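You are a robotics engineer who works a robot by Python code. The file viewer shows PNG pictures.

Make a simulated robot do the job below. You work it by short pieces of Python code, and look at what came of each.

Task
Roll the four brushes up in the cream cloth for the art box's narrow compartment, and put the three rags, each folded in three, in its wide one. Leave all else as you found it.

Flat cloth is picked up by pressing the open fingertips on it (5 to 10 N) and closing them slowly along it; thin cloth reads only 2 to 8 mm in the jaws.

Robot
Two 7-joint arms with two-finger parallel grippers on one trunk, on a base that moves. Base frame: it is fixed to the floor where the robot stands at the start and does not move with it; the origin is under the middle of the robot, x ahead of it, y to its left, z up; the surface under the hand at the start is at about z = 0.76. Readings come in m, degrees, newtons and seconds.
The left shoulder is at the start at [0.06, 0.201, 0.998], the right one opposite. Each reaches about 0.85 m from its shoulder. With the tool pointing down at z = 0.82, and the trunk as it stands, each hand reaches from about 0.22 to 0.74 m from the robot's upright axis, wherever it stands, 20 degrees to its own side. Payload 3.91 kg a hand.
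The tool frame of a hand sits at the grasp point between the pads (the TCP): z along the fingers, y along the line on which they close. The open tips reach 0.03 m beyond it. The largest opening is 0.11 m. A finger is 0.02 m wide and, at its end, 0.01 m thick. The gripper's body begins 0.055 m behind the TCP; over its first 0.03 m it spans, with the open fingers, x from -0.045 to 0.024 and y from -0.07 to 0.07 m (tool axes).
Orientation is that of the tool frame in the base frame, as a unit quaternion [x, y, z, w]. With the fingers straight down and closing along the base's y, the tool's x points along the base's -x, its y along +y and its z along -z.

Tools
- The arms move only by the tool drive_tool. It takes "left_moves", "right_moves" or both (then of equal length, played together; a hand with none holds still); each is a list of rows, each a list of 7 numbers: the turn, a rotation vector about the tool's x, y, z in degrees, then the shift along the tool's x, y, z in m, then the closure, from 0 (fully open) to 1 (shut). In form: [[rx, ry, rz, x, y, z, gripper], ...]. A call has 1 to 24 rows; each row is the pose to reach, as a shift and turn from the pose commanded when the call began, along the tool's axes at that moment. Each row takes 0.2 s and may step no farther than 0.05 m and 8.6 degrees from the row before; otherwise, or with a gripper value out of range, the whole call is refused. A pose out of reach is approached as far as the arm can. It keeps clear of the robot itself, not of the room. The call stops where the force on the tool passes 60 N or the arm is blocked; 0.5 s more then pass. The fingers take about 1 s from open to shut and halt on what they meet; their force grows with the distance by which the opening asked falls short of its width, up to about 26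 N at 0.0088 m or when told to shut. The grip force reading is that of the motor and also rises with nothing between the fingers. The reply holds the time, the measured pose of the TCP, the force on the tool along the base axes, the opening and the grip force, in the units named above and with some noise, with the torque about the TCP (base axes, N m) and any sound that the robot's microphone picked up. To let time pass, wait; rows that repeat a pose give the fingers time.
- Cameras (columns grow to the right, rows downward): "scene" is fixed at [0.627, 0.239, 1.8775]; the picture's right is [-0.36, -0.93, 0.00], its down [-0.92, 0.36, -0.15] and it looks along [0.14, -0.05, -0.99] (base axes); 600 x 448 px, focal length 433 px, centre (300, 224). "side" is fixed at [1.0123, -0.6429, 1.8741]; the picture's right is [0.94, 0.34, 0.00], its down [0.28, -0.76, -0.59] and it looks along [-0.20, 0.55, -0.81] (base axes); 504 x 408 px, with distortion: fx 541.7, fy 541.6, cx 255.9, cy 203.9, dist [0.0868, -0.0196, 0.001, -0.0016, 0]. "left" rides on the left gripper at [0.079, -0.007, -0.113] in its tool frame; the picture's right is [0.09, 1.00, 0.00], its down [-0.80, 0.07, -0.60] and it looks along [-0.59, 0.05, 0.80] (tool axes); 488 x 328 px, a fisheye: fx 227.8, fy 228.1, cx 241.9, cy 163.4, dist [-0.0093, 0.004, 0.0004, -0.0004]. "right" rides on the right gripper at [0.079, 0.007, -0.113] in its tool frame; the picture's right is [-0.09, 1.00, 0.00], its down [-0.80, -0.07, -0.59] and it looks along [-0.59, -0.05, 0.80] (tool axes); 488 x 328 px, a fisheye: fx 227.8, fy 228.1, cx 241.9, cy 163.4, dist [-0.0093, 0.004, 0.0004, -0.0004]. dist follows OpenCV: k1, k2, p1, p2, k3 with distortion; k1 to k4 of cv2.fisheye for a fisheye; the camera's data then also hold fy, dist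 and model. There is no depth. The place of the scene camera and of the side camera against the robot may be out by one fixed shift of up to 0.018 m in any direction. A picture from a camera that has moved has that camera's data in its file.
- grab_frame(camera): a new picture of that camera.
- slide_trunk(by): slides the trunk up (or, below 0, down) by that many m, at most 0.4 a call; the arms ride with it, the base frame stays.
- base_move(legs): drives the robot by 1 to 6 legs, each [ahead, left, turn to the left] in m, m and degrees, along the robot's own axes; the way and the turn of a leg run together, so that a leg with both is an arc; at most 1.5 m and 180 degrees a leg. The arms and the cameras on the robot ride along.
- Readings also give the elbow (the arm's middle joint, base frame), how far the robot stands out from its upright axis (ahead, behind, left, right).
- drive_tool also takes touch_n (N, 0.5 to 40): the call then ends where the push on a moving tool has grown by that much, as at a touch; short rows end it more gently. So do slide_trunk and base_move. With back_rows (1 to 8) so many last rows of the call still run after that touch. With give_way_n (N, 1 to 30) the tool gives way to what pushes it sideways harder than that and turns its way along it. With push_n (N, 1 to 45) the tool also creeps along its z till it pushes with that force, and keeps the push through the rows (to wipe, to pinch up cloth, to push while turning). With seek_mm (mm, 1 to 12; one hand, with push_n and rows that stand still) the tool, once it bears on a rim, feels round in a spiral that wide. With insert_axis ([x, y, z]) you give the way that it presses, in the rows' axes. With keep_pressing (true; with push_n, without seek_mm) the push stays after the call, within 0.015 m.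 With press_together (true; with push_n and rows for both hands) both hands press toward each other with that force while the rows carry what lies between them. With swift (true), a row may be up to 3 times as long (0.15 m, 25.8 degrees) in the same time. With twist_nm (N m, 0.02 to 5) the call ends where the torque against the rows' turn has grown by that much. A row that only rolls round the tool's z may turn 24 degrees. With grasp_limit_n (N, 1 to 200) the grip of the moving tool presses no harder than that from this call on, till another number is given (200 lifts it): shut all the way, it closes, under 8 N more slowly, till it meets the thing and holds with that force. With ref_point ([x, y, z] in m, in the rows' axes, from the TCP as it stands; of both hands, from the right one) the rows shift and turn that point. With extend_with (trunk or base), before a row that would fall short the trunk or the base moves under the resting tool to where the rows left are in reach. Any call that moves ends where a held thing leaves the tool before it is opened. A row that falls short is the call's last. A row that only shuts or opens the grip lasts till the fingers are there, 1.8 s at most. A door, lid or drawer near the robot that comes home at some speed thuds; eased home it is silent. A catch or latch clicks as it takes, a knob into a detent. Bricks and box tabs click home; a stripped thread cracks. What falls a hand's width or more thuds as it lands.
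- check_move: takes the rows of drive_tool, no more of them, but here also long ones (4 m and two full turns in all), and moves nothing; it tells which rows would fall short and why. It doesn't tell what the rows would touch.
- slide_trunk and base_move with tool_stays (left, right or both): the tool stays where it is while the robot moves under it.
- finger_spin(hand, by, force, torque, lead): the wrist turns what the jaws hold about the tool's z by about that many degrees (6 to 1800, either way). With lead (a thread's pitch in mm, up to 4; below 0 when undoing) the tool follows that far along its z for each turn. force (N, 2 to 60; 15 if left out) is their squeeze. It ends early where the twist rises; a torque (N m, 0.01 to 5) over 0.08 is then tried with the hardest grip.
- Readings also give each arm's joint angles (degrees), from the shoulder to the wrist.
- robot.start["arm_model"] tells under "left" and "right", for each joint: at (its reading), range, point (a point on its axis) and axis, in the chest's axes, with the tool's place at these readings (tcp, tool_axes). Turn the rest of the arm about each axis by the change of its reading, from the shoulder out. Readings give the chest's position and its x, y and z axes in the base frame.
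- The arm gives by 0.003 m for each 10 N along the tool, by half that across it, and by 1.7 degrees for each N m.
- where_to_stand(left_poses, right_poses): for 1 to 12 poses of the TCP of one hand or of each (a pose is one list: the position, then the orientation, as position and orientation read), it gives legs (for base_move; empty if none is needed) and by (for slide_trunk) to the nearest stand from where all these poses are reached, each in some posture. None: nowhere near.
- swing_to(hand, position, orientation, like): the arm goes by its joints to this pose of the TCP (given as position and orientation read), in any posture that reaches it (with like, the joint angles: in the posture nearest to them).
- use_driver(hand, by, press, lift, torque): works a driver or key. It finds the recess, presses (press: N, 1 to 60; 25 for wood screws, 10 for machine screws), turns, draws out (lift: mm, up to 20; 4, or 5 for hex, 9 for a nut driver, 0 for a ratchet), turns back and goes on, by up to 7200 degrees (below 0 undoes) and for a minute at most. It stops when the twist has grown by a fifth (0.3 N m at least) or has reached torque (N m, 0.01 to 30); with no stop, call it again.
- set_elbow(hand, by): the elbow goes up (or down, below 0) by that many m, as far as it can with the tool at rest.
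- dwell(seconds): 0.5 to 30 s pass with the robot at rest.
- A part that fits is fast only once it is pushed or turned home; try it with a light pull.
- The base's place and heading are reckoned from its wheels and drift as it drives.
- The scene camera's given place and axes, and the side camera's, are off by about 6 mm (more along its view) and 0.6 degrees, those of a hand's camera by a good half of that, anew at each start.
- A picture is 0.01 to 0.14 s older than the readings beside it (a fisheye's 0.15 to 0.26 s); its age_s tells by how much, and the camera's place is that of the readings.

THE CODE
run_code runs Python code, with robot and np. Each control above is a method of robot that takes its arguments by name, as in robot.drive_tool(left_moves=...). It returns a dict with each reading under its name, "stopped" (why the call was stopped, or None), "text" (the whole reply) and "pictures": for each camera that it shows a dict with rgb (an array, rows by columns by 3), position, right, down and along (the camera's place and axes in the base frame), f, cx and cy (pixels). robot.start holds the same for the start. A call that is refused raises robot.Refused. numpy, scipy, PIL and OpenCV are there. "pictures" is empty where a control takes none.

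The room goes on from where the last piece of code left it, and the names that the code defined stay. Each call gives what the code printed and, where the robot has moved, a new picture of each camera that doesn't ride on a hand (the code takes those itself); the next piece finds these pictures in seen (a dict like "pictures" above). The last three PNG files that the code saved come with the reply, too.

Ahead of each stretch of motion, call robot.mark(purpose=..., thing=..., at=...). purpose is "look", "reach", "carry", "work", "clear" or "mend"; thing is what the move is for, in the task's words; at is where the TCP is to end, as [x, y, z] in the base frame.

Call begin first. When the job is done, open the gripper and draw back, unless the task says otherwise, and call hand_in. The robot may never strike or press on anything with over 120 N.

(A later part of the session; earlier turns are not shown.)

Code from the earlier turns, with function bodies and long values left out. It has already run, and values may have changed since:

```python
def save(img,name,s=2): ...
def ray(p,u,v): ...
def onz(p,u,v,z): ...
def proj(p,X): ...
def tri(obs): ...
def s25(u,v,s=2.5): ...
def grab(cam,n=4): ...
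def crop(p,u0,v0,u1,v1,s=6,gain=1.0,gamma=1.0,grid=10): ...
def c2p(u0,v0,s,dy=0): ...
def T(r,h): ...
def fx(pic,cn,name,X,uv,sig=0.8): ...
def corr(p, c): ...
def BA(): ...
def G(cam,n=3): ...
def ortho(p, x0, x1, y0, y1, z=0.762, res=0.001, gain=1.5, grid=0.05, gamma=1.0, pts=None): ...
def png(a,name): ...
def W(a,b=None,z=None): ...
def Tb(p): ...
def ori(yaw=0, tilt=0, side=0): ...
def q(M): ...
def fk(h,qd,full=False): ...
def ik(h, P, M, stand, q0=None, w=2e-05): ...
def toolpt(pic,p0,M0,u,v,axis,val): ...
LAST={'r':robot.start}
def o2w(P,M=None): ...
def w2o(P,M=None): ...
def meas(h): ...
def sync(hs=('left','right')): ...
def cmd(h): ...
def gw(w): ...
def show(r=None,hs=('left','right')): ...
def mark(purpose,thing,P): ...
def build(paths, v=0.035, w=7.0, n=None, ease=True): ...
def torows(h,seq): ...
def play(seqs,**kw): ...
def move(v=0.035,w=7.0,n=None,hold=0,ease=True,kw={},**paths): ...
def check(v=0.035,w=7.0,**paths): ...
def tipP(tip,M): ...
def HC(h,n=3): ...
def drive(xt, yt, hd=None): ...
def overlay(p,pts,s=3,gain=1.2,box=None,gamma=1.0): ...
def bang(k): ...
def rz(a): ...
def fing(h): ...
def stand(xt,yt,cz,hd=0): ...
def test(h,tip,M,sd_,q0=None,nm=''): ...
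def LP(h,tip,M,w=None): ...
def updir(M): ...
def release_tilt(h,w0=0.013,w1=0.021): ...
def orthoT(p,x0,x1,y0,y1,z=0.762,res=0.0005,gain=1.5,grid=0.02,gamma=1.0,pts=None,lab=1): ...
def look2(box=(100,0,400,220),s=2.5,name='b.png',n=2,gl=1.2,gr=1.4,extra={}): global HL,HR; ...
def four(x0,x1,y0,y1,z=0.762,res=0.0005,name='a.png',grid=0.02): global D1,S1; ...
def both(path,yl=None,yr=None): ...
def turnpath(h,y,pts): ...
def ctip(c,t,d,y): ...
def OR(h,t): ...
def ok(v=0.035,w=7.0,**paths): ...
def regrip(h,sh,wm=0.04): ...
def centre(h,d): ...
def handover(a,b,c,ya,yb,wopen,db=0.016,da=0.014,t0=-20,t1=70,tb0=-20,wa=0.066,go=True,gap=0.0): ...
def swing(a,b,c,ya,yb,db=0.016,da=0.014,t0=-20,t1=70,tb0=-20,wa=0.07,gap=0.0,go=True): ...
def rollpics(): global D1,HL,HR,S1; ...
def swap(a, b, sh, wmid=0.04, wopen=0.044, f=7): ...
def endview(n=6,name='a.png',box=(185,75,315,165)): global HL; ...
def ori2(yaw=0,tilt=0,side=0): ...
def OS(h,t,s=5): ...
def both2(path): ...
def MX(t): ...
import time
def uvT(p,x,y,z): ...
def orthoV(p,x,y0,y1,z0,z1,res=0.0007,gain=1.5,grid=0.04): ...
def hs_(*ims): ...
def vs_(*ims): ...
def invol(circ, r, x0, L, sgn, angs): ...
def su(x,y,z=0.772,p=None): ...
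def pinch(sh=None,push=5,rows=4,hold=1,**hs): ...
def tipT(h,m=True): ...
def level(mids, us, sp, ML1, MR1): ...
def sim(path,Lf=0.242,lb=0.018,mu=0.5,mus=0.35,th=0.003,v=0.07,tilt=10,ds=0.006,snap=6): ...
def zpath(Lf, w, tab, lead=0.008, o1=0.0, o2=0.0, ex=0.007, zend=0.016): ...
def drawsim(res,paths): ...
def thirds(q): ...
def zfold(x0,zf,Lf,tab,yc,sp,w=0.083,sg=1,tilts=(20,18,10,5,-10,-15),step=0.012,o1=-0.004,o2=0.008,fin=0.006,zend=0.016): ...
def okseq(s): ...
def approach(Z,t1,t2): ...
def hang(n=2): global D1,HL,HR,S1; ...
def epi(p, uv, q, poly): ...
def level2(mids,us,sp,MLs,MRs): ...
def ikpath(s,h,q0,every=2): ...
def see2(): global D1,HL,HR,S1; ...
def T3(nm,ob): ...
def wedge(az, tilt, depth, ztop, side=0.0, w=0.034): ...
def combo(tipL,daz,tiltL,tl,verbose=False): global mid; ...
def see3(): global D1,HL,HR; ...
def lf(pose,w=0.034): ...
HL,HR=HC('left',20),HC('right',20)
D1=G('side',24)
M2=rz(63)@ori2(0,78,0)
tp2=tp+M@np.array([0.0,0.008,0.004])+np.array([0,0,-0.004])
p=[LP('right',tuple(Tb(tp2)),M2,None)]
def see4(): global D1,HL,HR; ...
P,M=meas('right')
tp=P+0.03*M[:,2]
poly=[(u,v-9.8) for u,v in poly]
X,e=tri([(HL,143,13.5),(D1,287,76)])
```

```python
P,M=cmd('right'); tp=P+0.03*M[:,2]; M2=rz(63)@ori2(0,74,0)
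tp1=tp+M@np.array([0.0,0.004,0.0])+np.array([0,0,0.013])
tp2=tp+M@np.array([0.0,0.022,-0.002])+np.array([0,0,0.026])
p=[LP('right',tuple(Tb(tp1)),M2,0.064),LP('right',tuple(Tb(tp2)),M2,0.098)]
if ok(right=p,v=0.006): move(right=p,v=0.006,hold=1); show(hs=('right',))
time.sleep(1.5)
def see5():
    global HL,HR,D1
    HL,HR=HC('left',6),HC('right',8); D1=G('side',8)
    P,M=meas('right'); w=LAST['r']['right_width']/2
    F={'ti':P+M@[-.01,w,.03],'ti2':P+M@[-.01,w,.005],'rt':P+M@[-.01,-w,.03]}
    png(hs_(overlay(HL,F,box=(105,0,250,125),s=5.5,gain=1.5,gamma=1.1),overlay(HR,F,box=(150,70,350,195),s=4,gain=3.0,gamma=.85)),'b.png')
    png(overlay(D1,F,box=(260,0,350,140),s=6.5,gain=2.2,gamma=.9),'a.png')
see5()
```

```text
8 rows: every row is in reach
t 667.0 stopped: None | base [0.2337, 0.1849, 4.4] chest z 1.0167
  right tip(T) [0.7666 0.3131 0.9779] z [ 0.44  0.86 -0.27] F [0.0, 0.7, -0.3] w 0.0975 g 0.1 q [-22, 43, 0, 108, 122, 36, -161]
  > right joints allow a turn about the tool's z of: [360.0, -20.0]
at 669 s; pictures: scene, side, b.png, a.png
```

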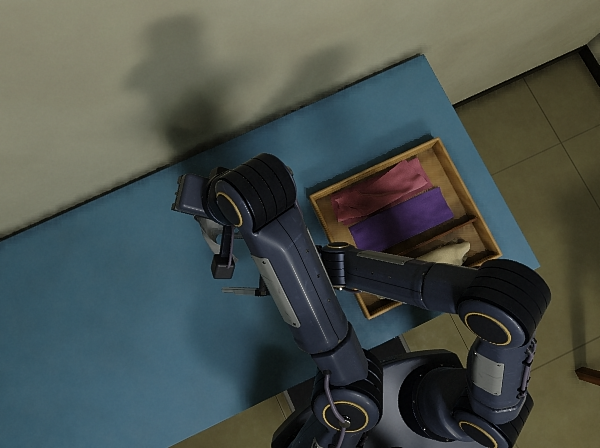

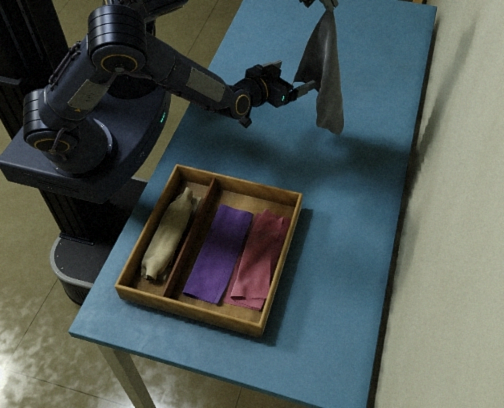

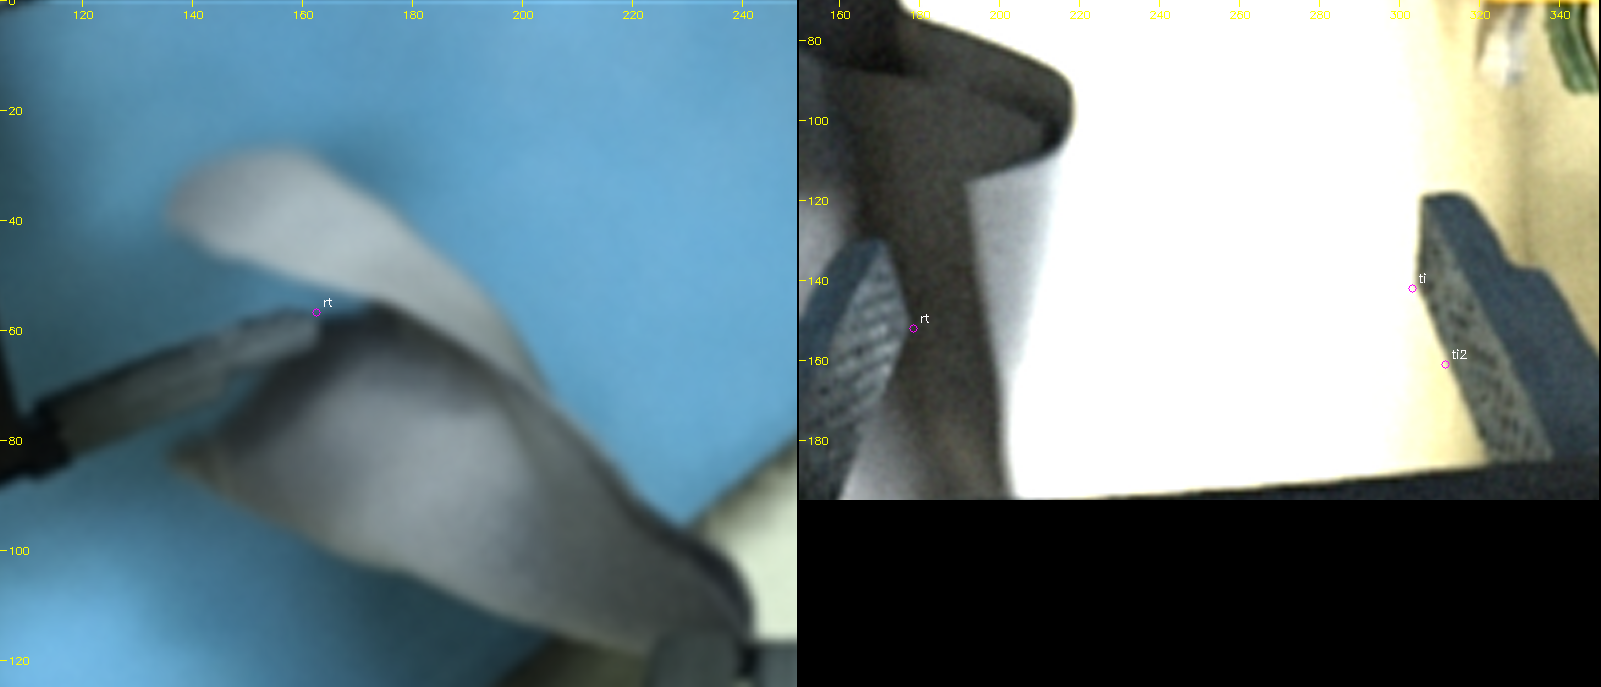

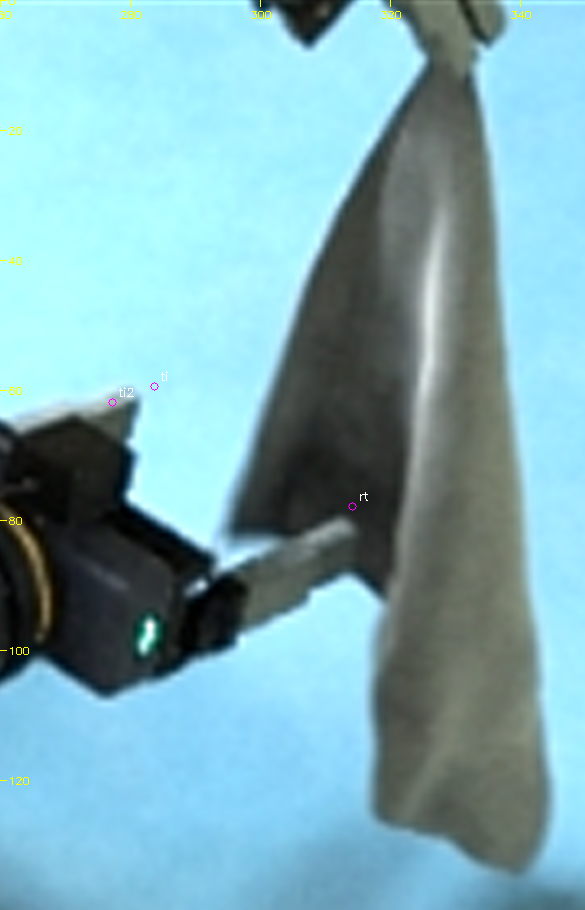

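```python
time.sleep(2.3)
HL,HR=HC('left',10),HC('right',12); D1=G('side',12)
png(hs_(crop(HL,125,15,200,75,s=10,gain=1.5,gamma=1.1,grid=10),crop(HR,160,60,240,160,s=8,gain=2.4,gamma=.85,grid=10)),'b.png')
png(crop(D1,280,50,335,105,s=13,gain=2.4,gamma=.85,grid=10),'a.png')
for u,v in((135,39),(138,43),(143,46)):
    T3('corner',[(HL,u,v),(HR,192,116)])
```

```text
corner [0.7717 0.2779 0.9561] [0.0046, 0.0046] 0.243
corner [0.7772 0.2795 0.9568] [0.0015, 0.0015] 0.24
corner [0.7842 0.2838 0.958 ] [0.0009, 0.0009] 0.238
at 671 s; pictures: b.png, a.png
```

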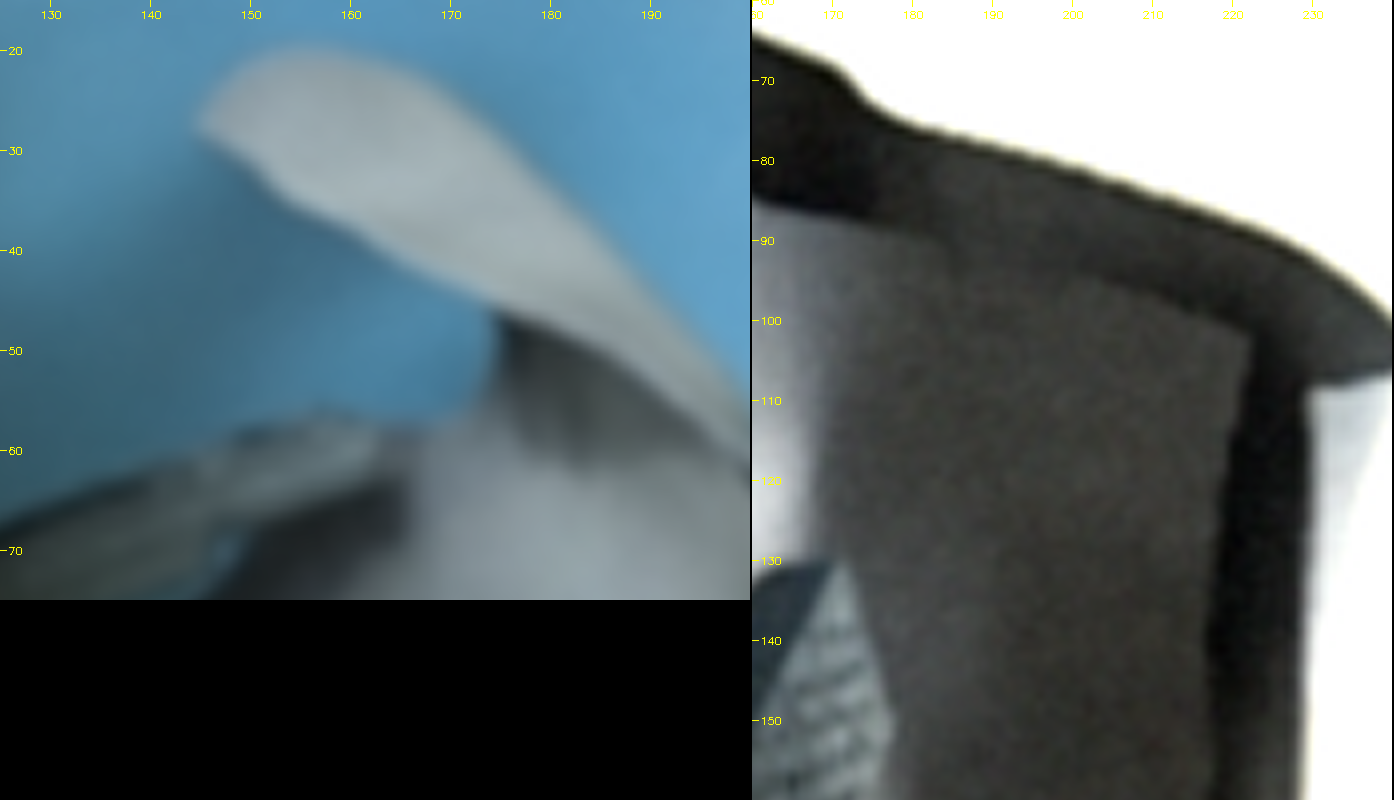

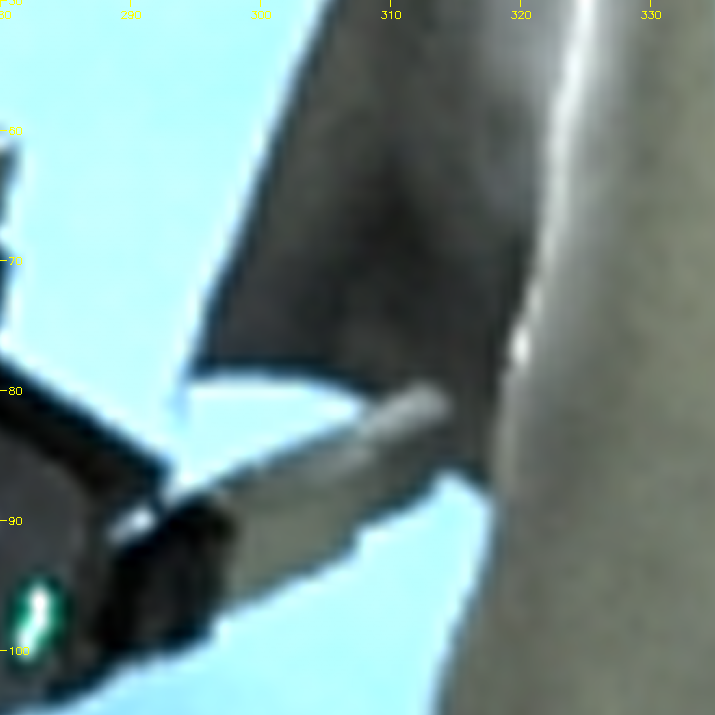

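```python
r=robot.dwell(seconds=3.0); LAST['r']=r
fr=[]
for i in range(6):
    a,b=HC('left',1),HC('right',1); fr.append((a,b)); time.sleep(0.12)
png(np.hstack([vs_(crop(a,125,10,175,60,s=5,gain=1.5,grid=10),crop(b,190,80,240,130,s=5,gain=2.2,gamma=.85,grid=10)) for a,b in fr]),'a.png')
```

```text
at 674 s; pictures: scene, side, a.png
```

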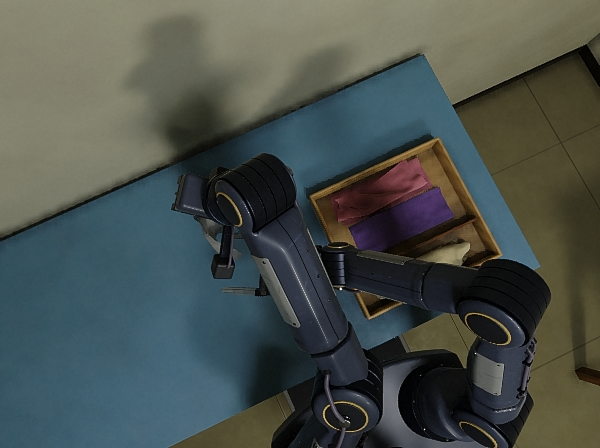

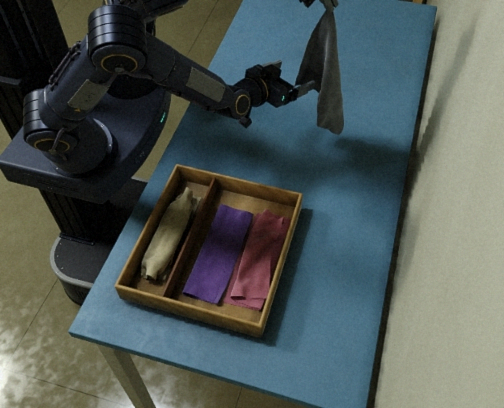

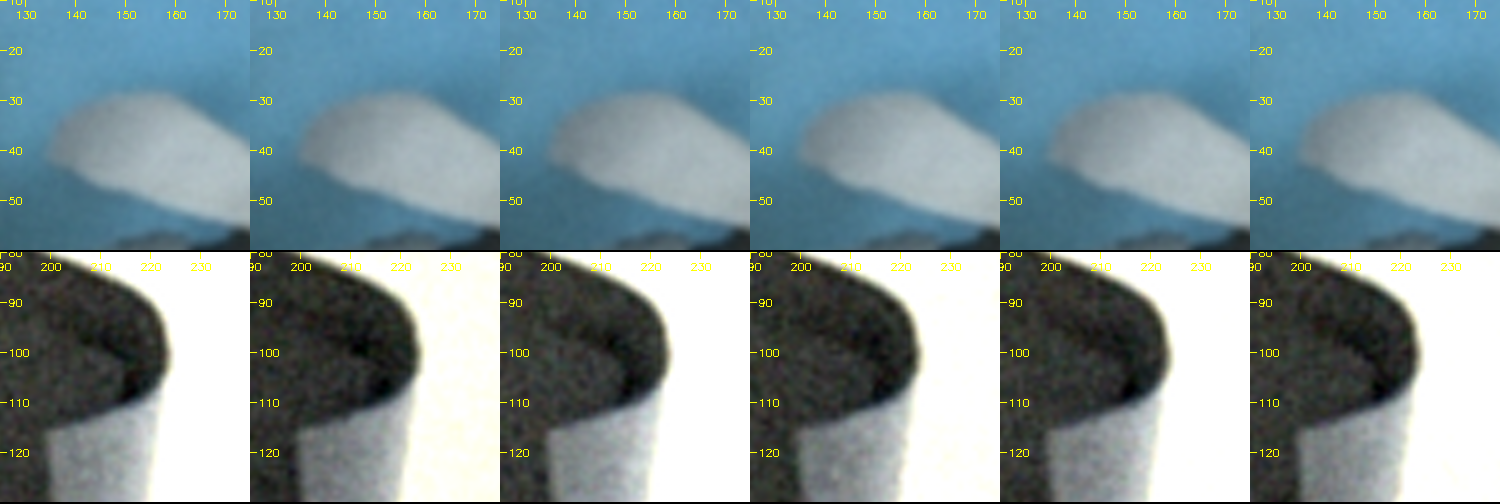

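```python
HL,HR=HC('left',4),HC('right',4)
Cg=T3('corner',[(HL,134.5,42),(HR,199,115.5)])
print([Tb(onz(HL,u,v,z_)).round(4).tolist() for u,v,z_ in((134.5,42,.957),(138,34,.953),(146,29.5,.949),(155,28.5,.945))])
Ma=rz(76)@ori2(0,60,0); Pg=Cg+Ma@np.array([-0.008,0.002,0.015])
mark('reach','grey rag',Pg-0.03*Ma[:,2])
p=[LP('right',tuple(Tb(Pg)),Ma,0.044)]
if ok(right=p,v=0.008): move(right=p,n=6,hold=1); show(hs=('right',))
time.sleep(0.3)
HL,HR=HC('left',4),HC('right',6)
png(hs_(crop(HL,105,10,200,85,s=8,gain=1.5,gamma=1.1,grid=10),crop(HR,190,95,300,195,s=7,gain=2.6,gamma=.85,grid=10)),'b.png')
```

```text
corner [0.7715 0.2774 0.9566] [0.0002, 0.0002] 0.242
[[0.7712, 0.2775, 0.957], [0.7655, 0.2891, 0.953], [0.7685, 0.3027, 0.949], [0.777, 0.3146, 0.945]]
5 rows: every row is in reach
t 675.5 stopped: None | base [0.2337, 0.1849, 4.4] chest z 1.0173
  right tip(T) [0.7731 0.2939 0.9559] z [ 0.21  0.84 -0.5 ] F [-0.1, 0.6, -0.1] w 0.044 g 0.1 q [-21, 44, -4, 95, 71, 35, -118]
  > right joints allow a turn about the tool's z of: [290.0, -160.0]
at 676 s; pictures: scene, side, b.png
```

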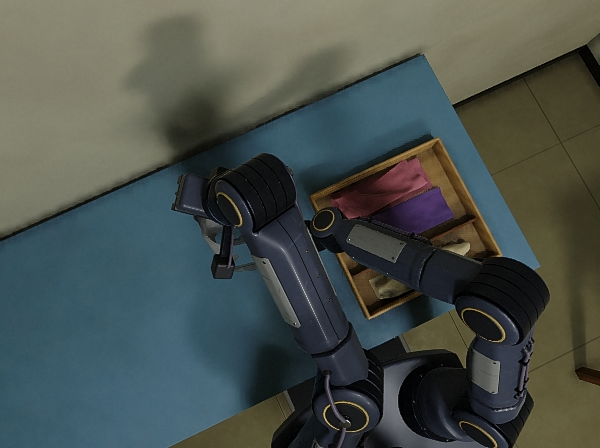

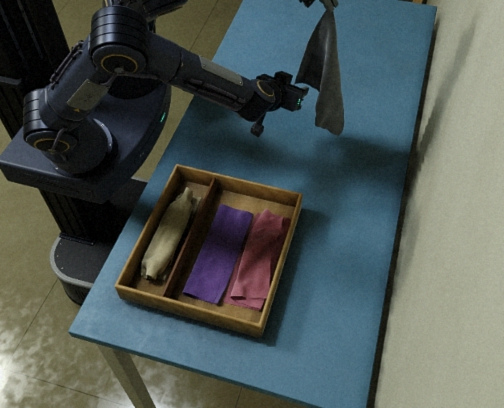

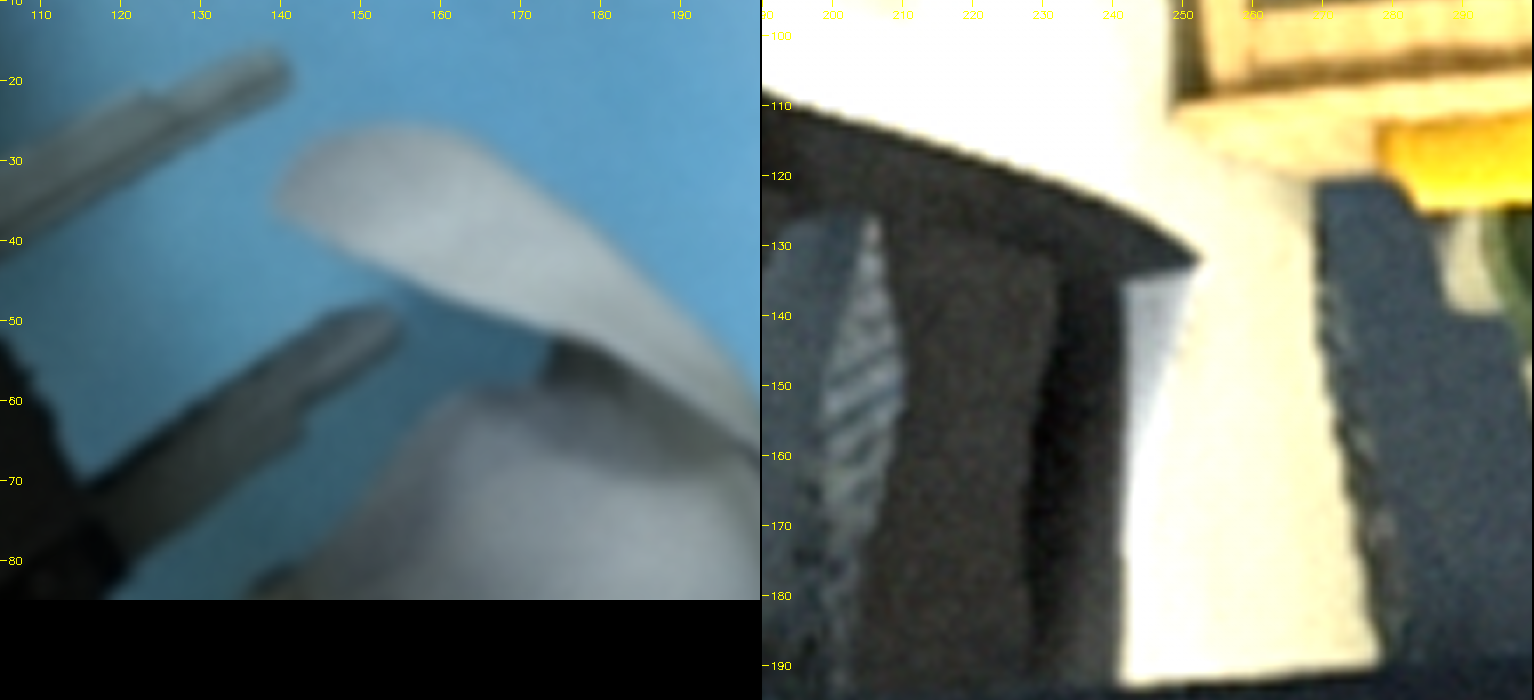

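```python
P,M=meas('right'); tp=P+0.03*M[:,2]
X,e=tri([(HL,139,36),(HR,241.5,135)]); print((M.T@(X-tp)).round(4),e)
fr=[]
for i in range(5):
    time.sleep(0.2); a,b=HC('left',1),HC('right',1); fr.append((a,b))
png(np.hstack([vs_(crop(a,120,10,170,60,s=6,gain=1.5,grid=10),crop(b,215,110,265,160,s=6,gain=2.2,gamma=.85,grid=10)) for a,b in fr]),'a.png')
```

```text
[ 0.0031  0.0027 -0.0058] [0.0002, 0.0002]
at 676 s; pictures: a.png
```

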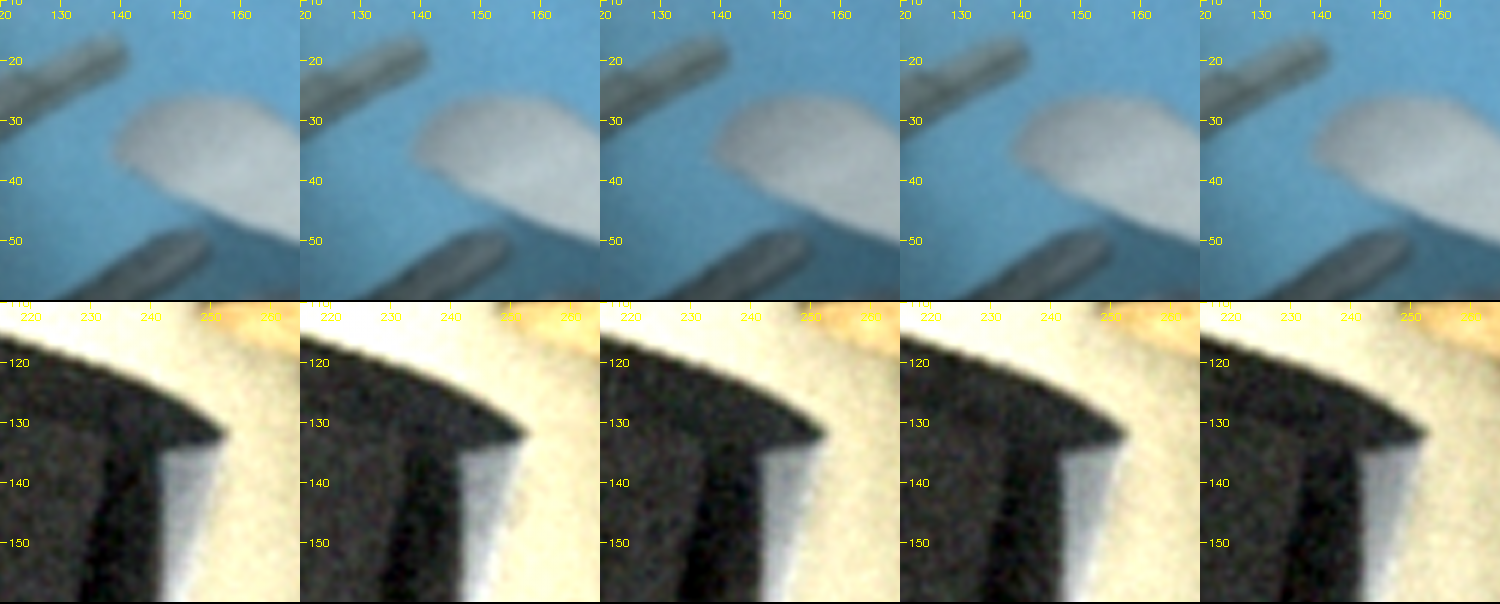

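```python
P,M=cmd('right'); P2=P+M@np.array([-0.003,0.003,0.0065])
move(right=[(P2,M,0.022)],n=2,ease=False)
move(right=[(None,None,0.0)],n=1,kw=dict(grasp_limit_n=200)); show()
HL,HR=HC('left',4),HC('right',6)
png(hs_(crop(HL,105,10,200,85,s=8,gain=1.5,gamma=1.1,grid=10),crop(HR,190,95,300,195,s=7,gain=2.6,gamma=.85,grid=10)),'b.png')
```

```text
t 677.5 stopped: None | base [0.2337, 0.1849, 4.4] chest z 1.0173
  left tip(T) [0.8353 0.2912 1.1899] z [ 0.29  0.41 -0.87] F [-0.1, 0.6, 0.7] w 0.0016 g 17.9 q [-51, 66, -107, 36, -139, -102, 135]
  right tip(T) [0.7732 0.3022 0.9552] z [ 0.21  0.84 -0.5 ] F [-0.1, 0.6, 0.2] w 0.0019 g 26.0 q [-21, 44, -3, 95, 72, 34, -118]
  > right joints allow a turn about the tool's z of: [290.0, -160.0]
at 678 s; pictures: scene, side, b.png
```

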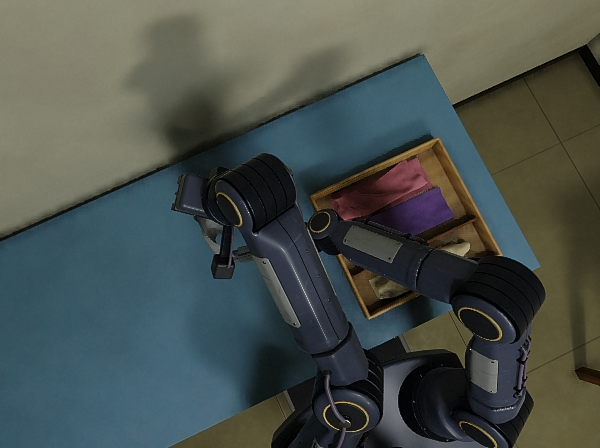

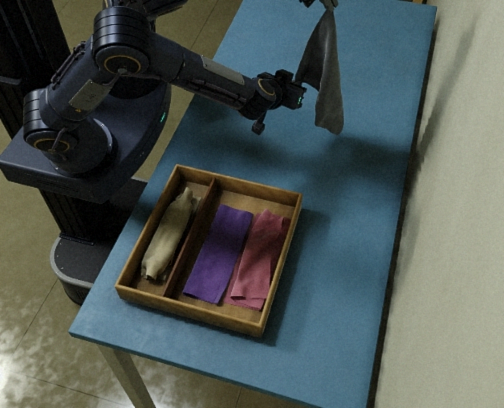

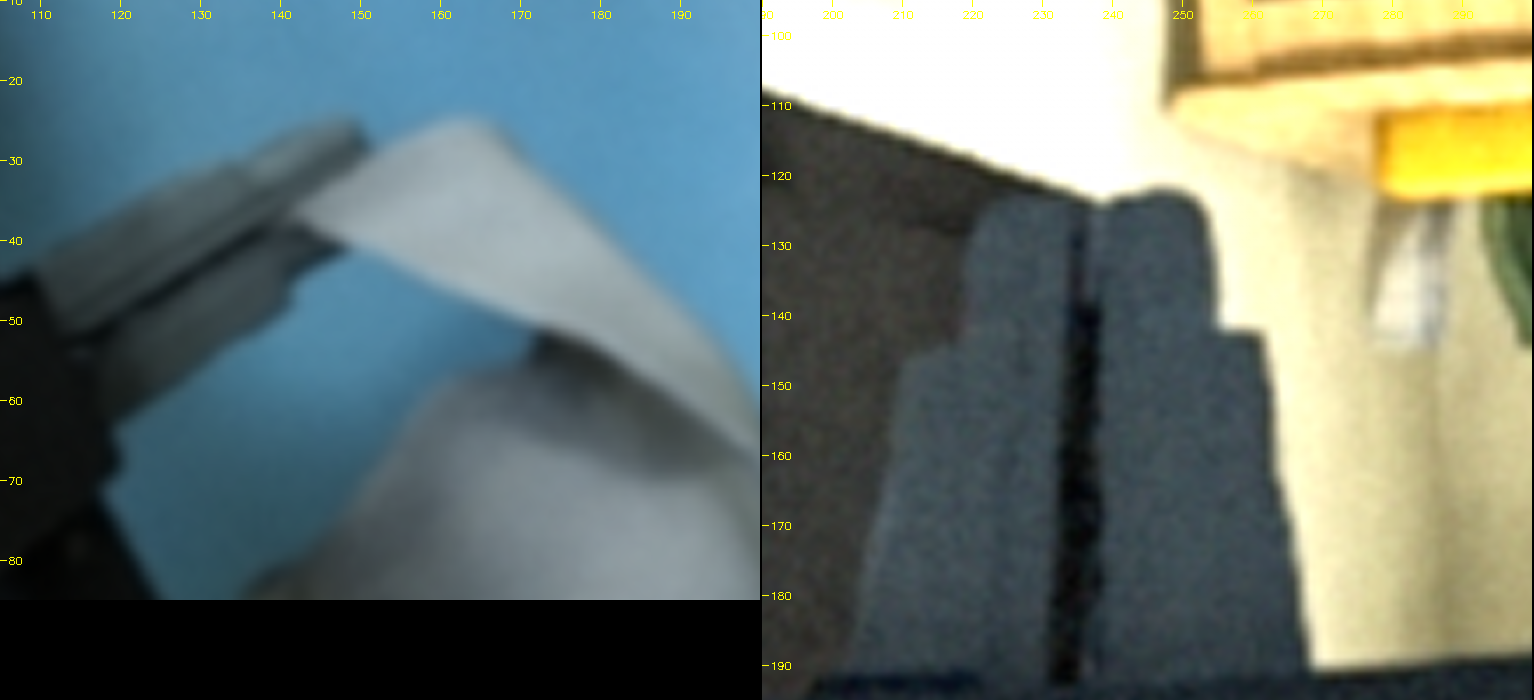

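```python
sync()
MLs=[rz(58)@ori2(-90,28,0),rz(61)@ori2(-90,25,0),ori2(-26,18,12),ori2(-24,20,4)]
MRs=[rz(78)@ori2(0,50,0),ori2(82,14,34),ori2(87,18,16),ori2(90,20,2)]
mids=[(0.80,0.275,1.085),(0.80,0.235,1.105),(0.80,0.185,1.12),(0.80,0.14,1.125)]
pl,pr=level2(mids,[.25,.5,.8,1],0.228,MLs,MRs)
s=build(dict(left=pl,right=pr),0.025,6)
print([round(float(np.linalg.norm((a[0]+.03*a[1][:,2])-(b[0]+.03*b[1][:,2]))),3) for a,b in zip(s['left'],s['right'])])
print(np.linalg.norm(tipT('left')-tipT('right')))
ok(left=pl,right=pr,v=0.025,w=6)
```

```text
[0.238, 0.231, 0.227, 0.224, 0.222, 0.222, 0.224, 0.225, 0.224, 0.223, 0.226, 0.228, 0.228, 0.228]
0.24305514269074677
14 rows: every row is in reach
at 678 s; pictures: scene, side
```

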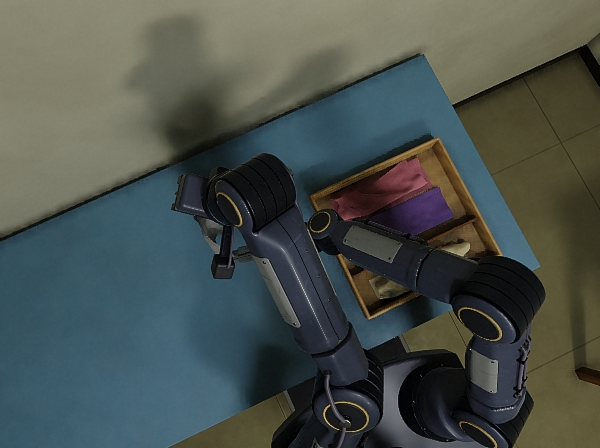

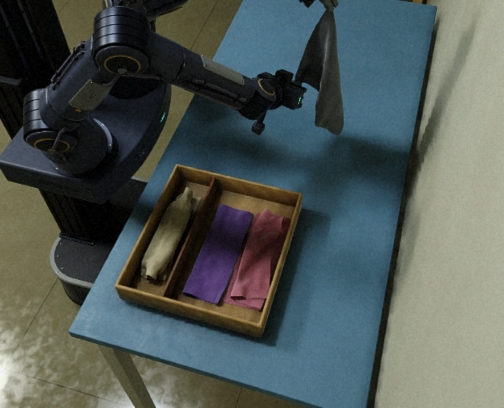

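```python
mark('carry','grey rag',pr[-1][0])
move(left=pl,right=pr,v=0.022,w=6); show(); sync()
time.sleep(2.3)
HL,HR=HC('left',4),HC('right',4); D1=G('side',6); S1=G('scene',3)
png(np.hstack([crop(p,70,0,400,220,s=2.4,gain=1.4,gamma=.85,grid=20) for p in(HL,HR)]),'b.png')
png(hs_(crop(D1,230,30,360,230,s=4.5,gain=1.9,gamma=.85,grid=10),crop(S1,180,140,400,300,s=4,gain=2.2,gamma=.8,grid=20)),'a.png')
```

```text
t 681.5 stopped: None | base [0.2337, 0.1849, 4.4] chest z 1.0175
  left tip(T) [0.7999 0.2529 1.125 ] z [ 0.34  0.07 -0.94] F [-0.2, 0.3, 0.3] w 0.0016 g 18.3 q [-66, 65, -105, 66, -129, -88, 142]
  right tip(T) [0.799  0.0264 1.1273] z [ 0.35  0.03 -0.94] F [-0.1, 0.9, -0.5] w 0.0019 g 25.9 q [-48, 26, -40, 71, -5, 71, -80]
  > left joints allow a turn about the tool's z of: [330.0, -30.0]
  > right joints allow a turn about the tool's z of: [190.0, -100.0]
at 684 s; pictures: scene, side, b.png, a.png
```

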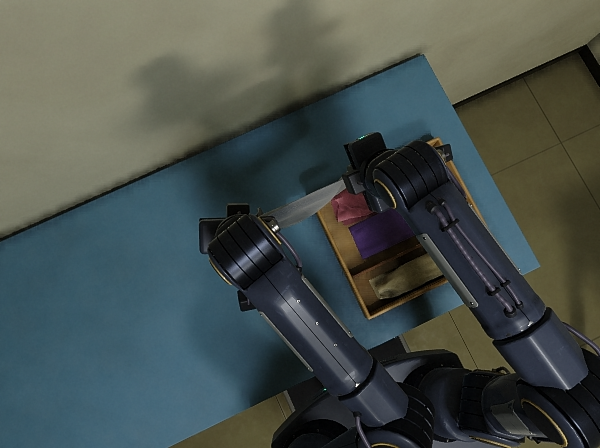

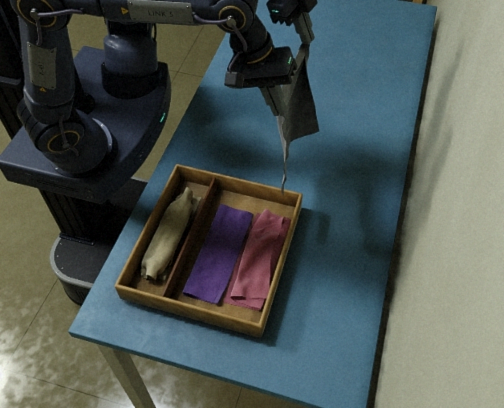

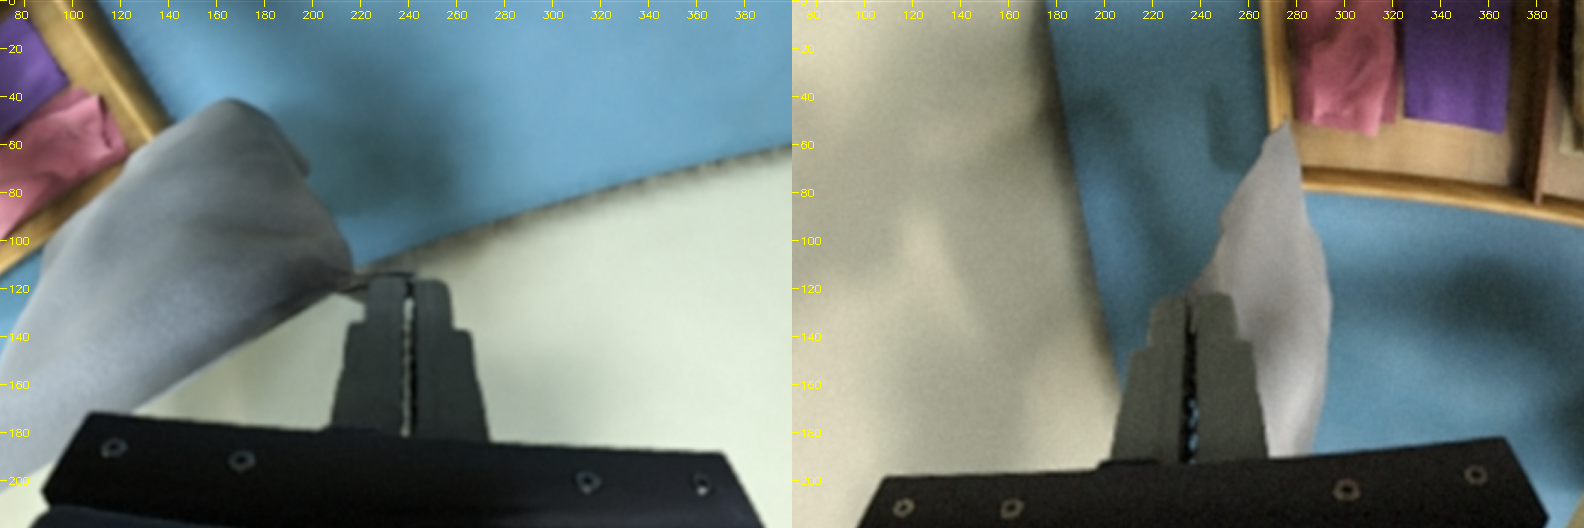

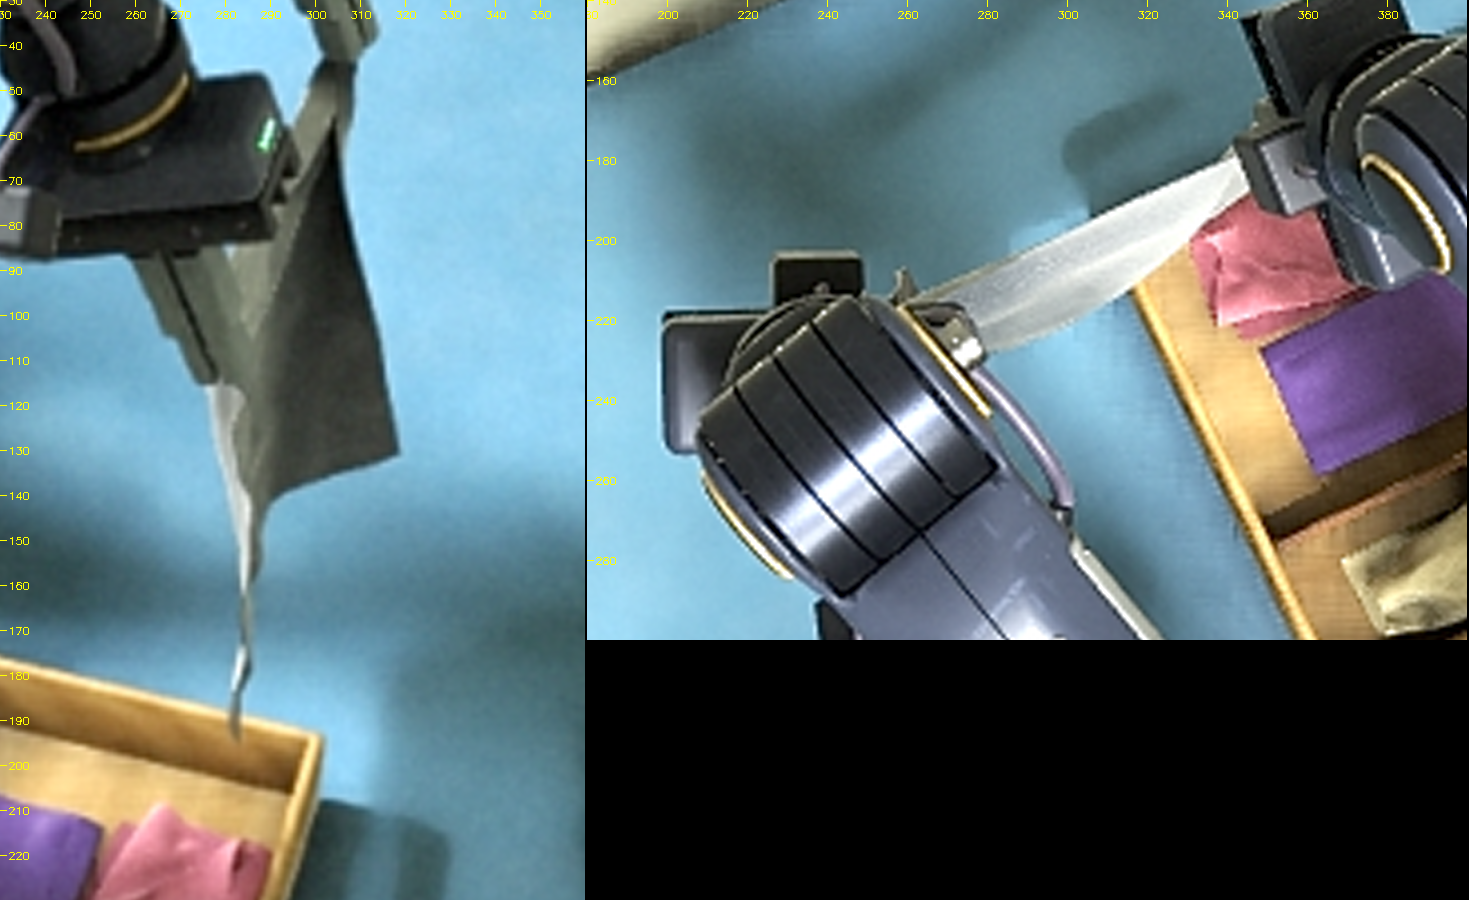

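```python
def swap(az,tl=55):
    pl=[LP('left',(0.795,0.265,1.085),rz(-10)@ori2(-18,30,0),None),LP('left',(0.787,0.25,1.01),rz(az*0.65)@ori2(-8,44,0),None),LP('left',(0.78,0.21,0.965),rz(az)@ori2(0,tl,0),None)]
    pr=[LP('right',(0.81,0.06,1.15),ori2(90,24,0),None),LP('right',(0.82,0.105,1.17),ori2(90,29,0),None),LP('right',(0.82,0.13,1.17),ori2(90,32,0),None)]
    return pl,pr
for az in (-20,-35,-50,-65):
    pl,pr=swap(az); print(az,end=' '); ok(left=pl,right=pr,v=0.022,w=6)
    s=build(dict(left=pl),0.022,6); ikpath(s,'left',LAST['r']['left_joint angles'],every=6)
```

```text
-20 10 rows: every row is in reach
left 0 [-67, 64, -104, 71, -127, -84, 138] 0.0 [0.42 0.16 1.25]
left 6 [-79, 65, -94, 113, -89, -46, 106] 0.0 [0.37 0.14 1.26]
left 9 [-79, 71, -87, 121, -58, -49, 87] 0.0 [0.37 0.11 1.23]
-35 10 rows: every row is in reach
left 0 [-67, 64, -104, 71, -127, -84, 138] 0.0 [0.42 0.16 1.25]
left 6 [-75, 58, -91, 112, -89, -51, 93] 0.0 [0.38 0.17 1.28]
left 9 [-69, 60, -82, 119, -64, -57, 70] 0.0 [0.41 0.17 1.27]
-50 10 rows: every row is in reach
left 0 [-67, 64, -104, 72, -127, -84, 138] 0.0 [0.42 0.16 1.25]
left 6 [-69, 53, -87, 110, -91, -56, 81] 0.0 [0.4 0.2 1.3]
left 9 [-58, 53, -75, 113, -76, -65, 61] 0.0 [0.45 0.22 1.29]
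-65 12 rows: every row is in reach
left 0 [-67, 64, -104, 72, -127, -84, 138] 0.0 [0.42 0.15 1.25]
left 6 [-68, 51, -89, 104, -101, -60, 86] 0.0 [0.4  0.21 1.3 ]
left 11 [-48, 51, -69, 104, -88, -74, 57] 0.0 [0.48 0.26 1.28]
at 684 s; pictures: scene, side
```

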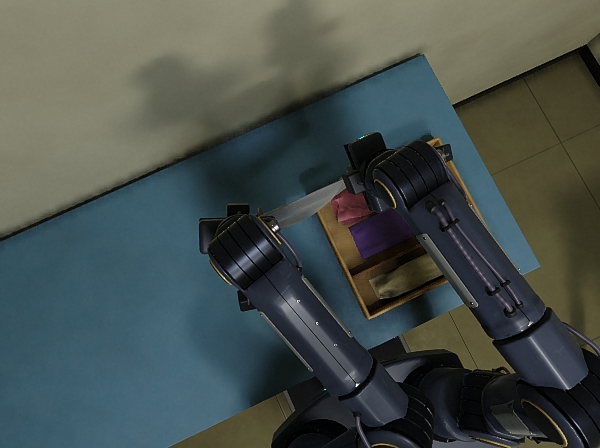

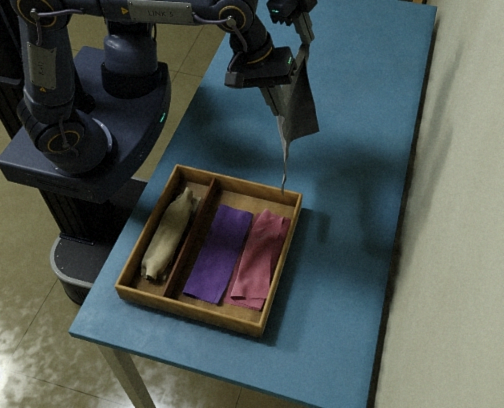

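```python
pl,pr=swap(-50)
mark('mend','grey rag',pl[-1][0])
move(left=pl,right=pr,v=0.02,w=6)
P,M=cmd('left')
move(left=[(P,M,0.02),(P-0.045*M[:,2],M,0.04)],v=0.014); show(); sync()
r=robot.dwell(seconds=3.0); LAST['r']=r
HL,HR=HC('left',4),HC('right',4); D1=G('side',6); S1=G('scene',3)
png(np.hstack([crop(p,120,0,400,220,s=2.85,gain=1.5,gamma=.85,grid=20) for p in(HL,HR)]),'b.png')
png(hs_(crop(D1,245,40,365,200,s=5.5,gain=1.9,gamma=.85,grid=10),crop(S1,220,140,380,280,s=4.5,gain=2.2,gamma=.8,grid=20)),'a.png')
```

```text
t 689.2 stopped: None | base [0.2337, 0.1849, 4.4] chest z 1.0168
  left tip(T) [0.7562 0.2387 0.9902] z [ 0.52 -0.63 -0.57] F [0.2, 1.2, 0.4] w 0.0397 g 0.2 q [-61, 42, -77, 116, -86, -61, 61]
  right tip(T) [0.8195 0.1307 1.17  ] z [ 0.53  0.   -0.85] F [0.4, 0.8, -0.3] w 0.0019 g 26.0 q [-59, 33, -42, 65, -9, 66, -67]
  > left joints allow a turn about the tool's z of: [250.0, -110.0]
at 693 s; pictures: scene, side, b.png, a.png
```

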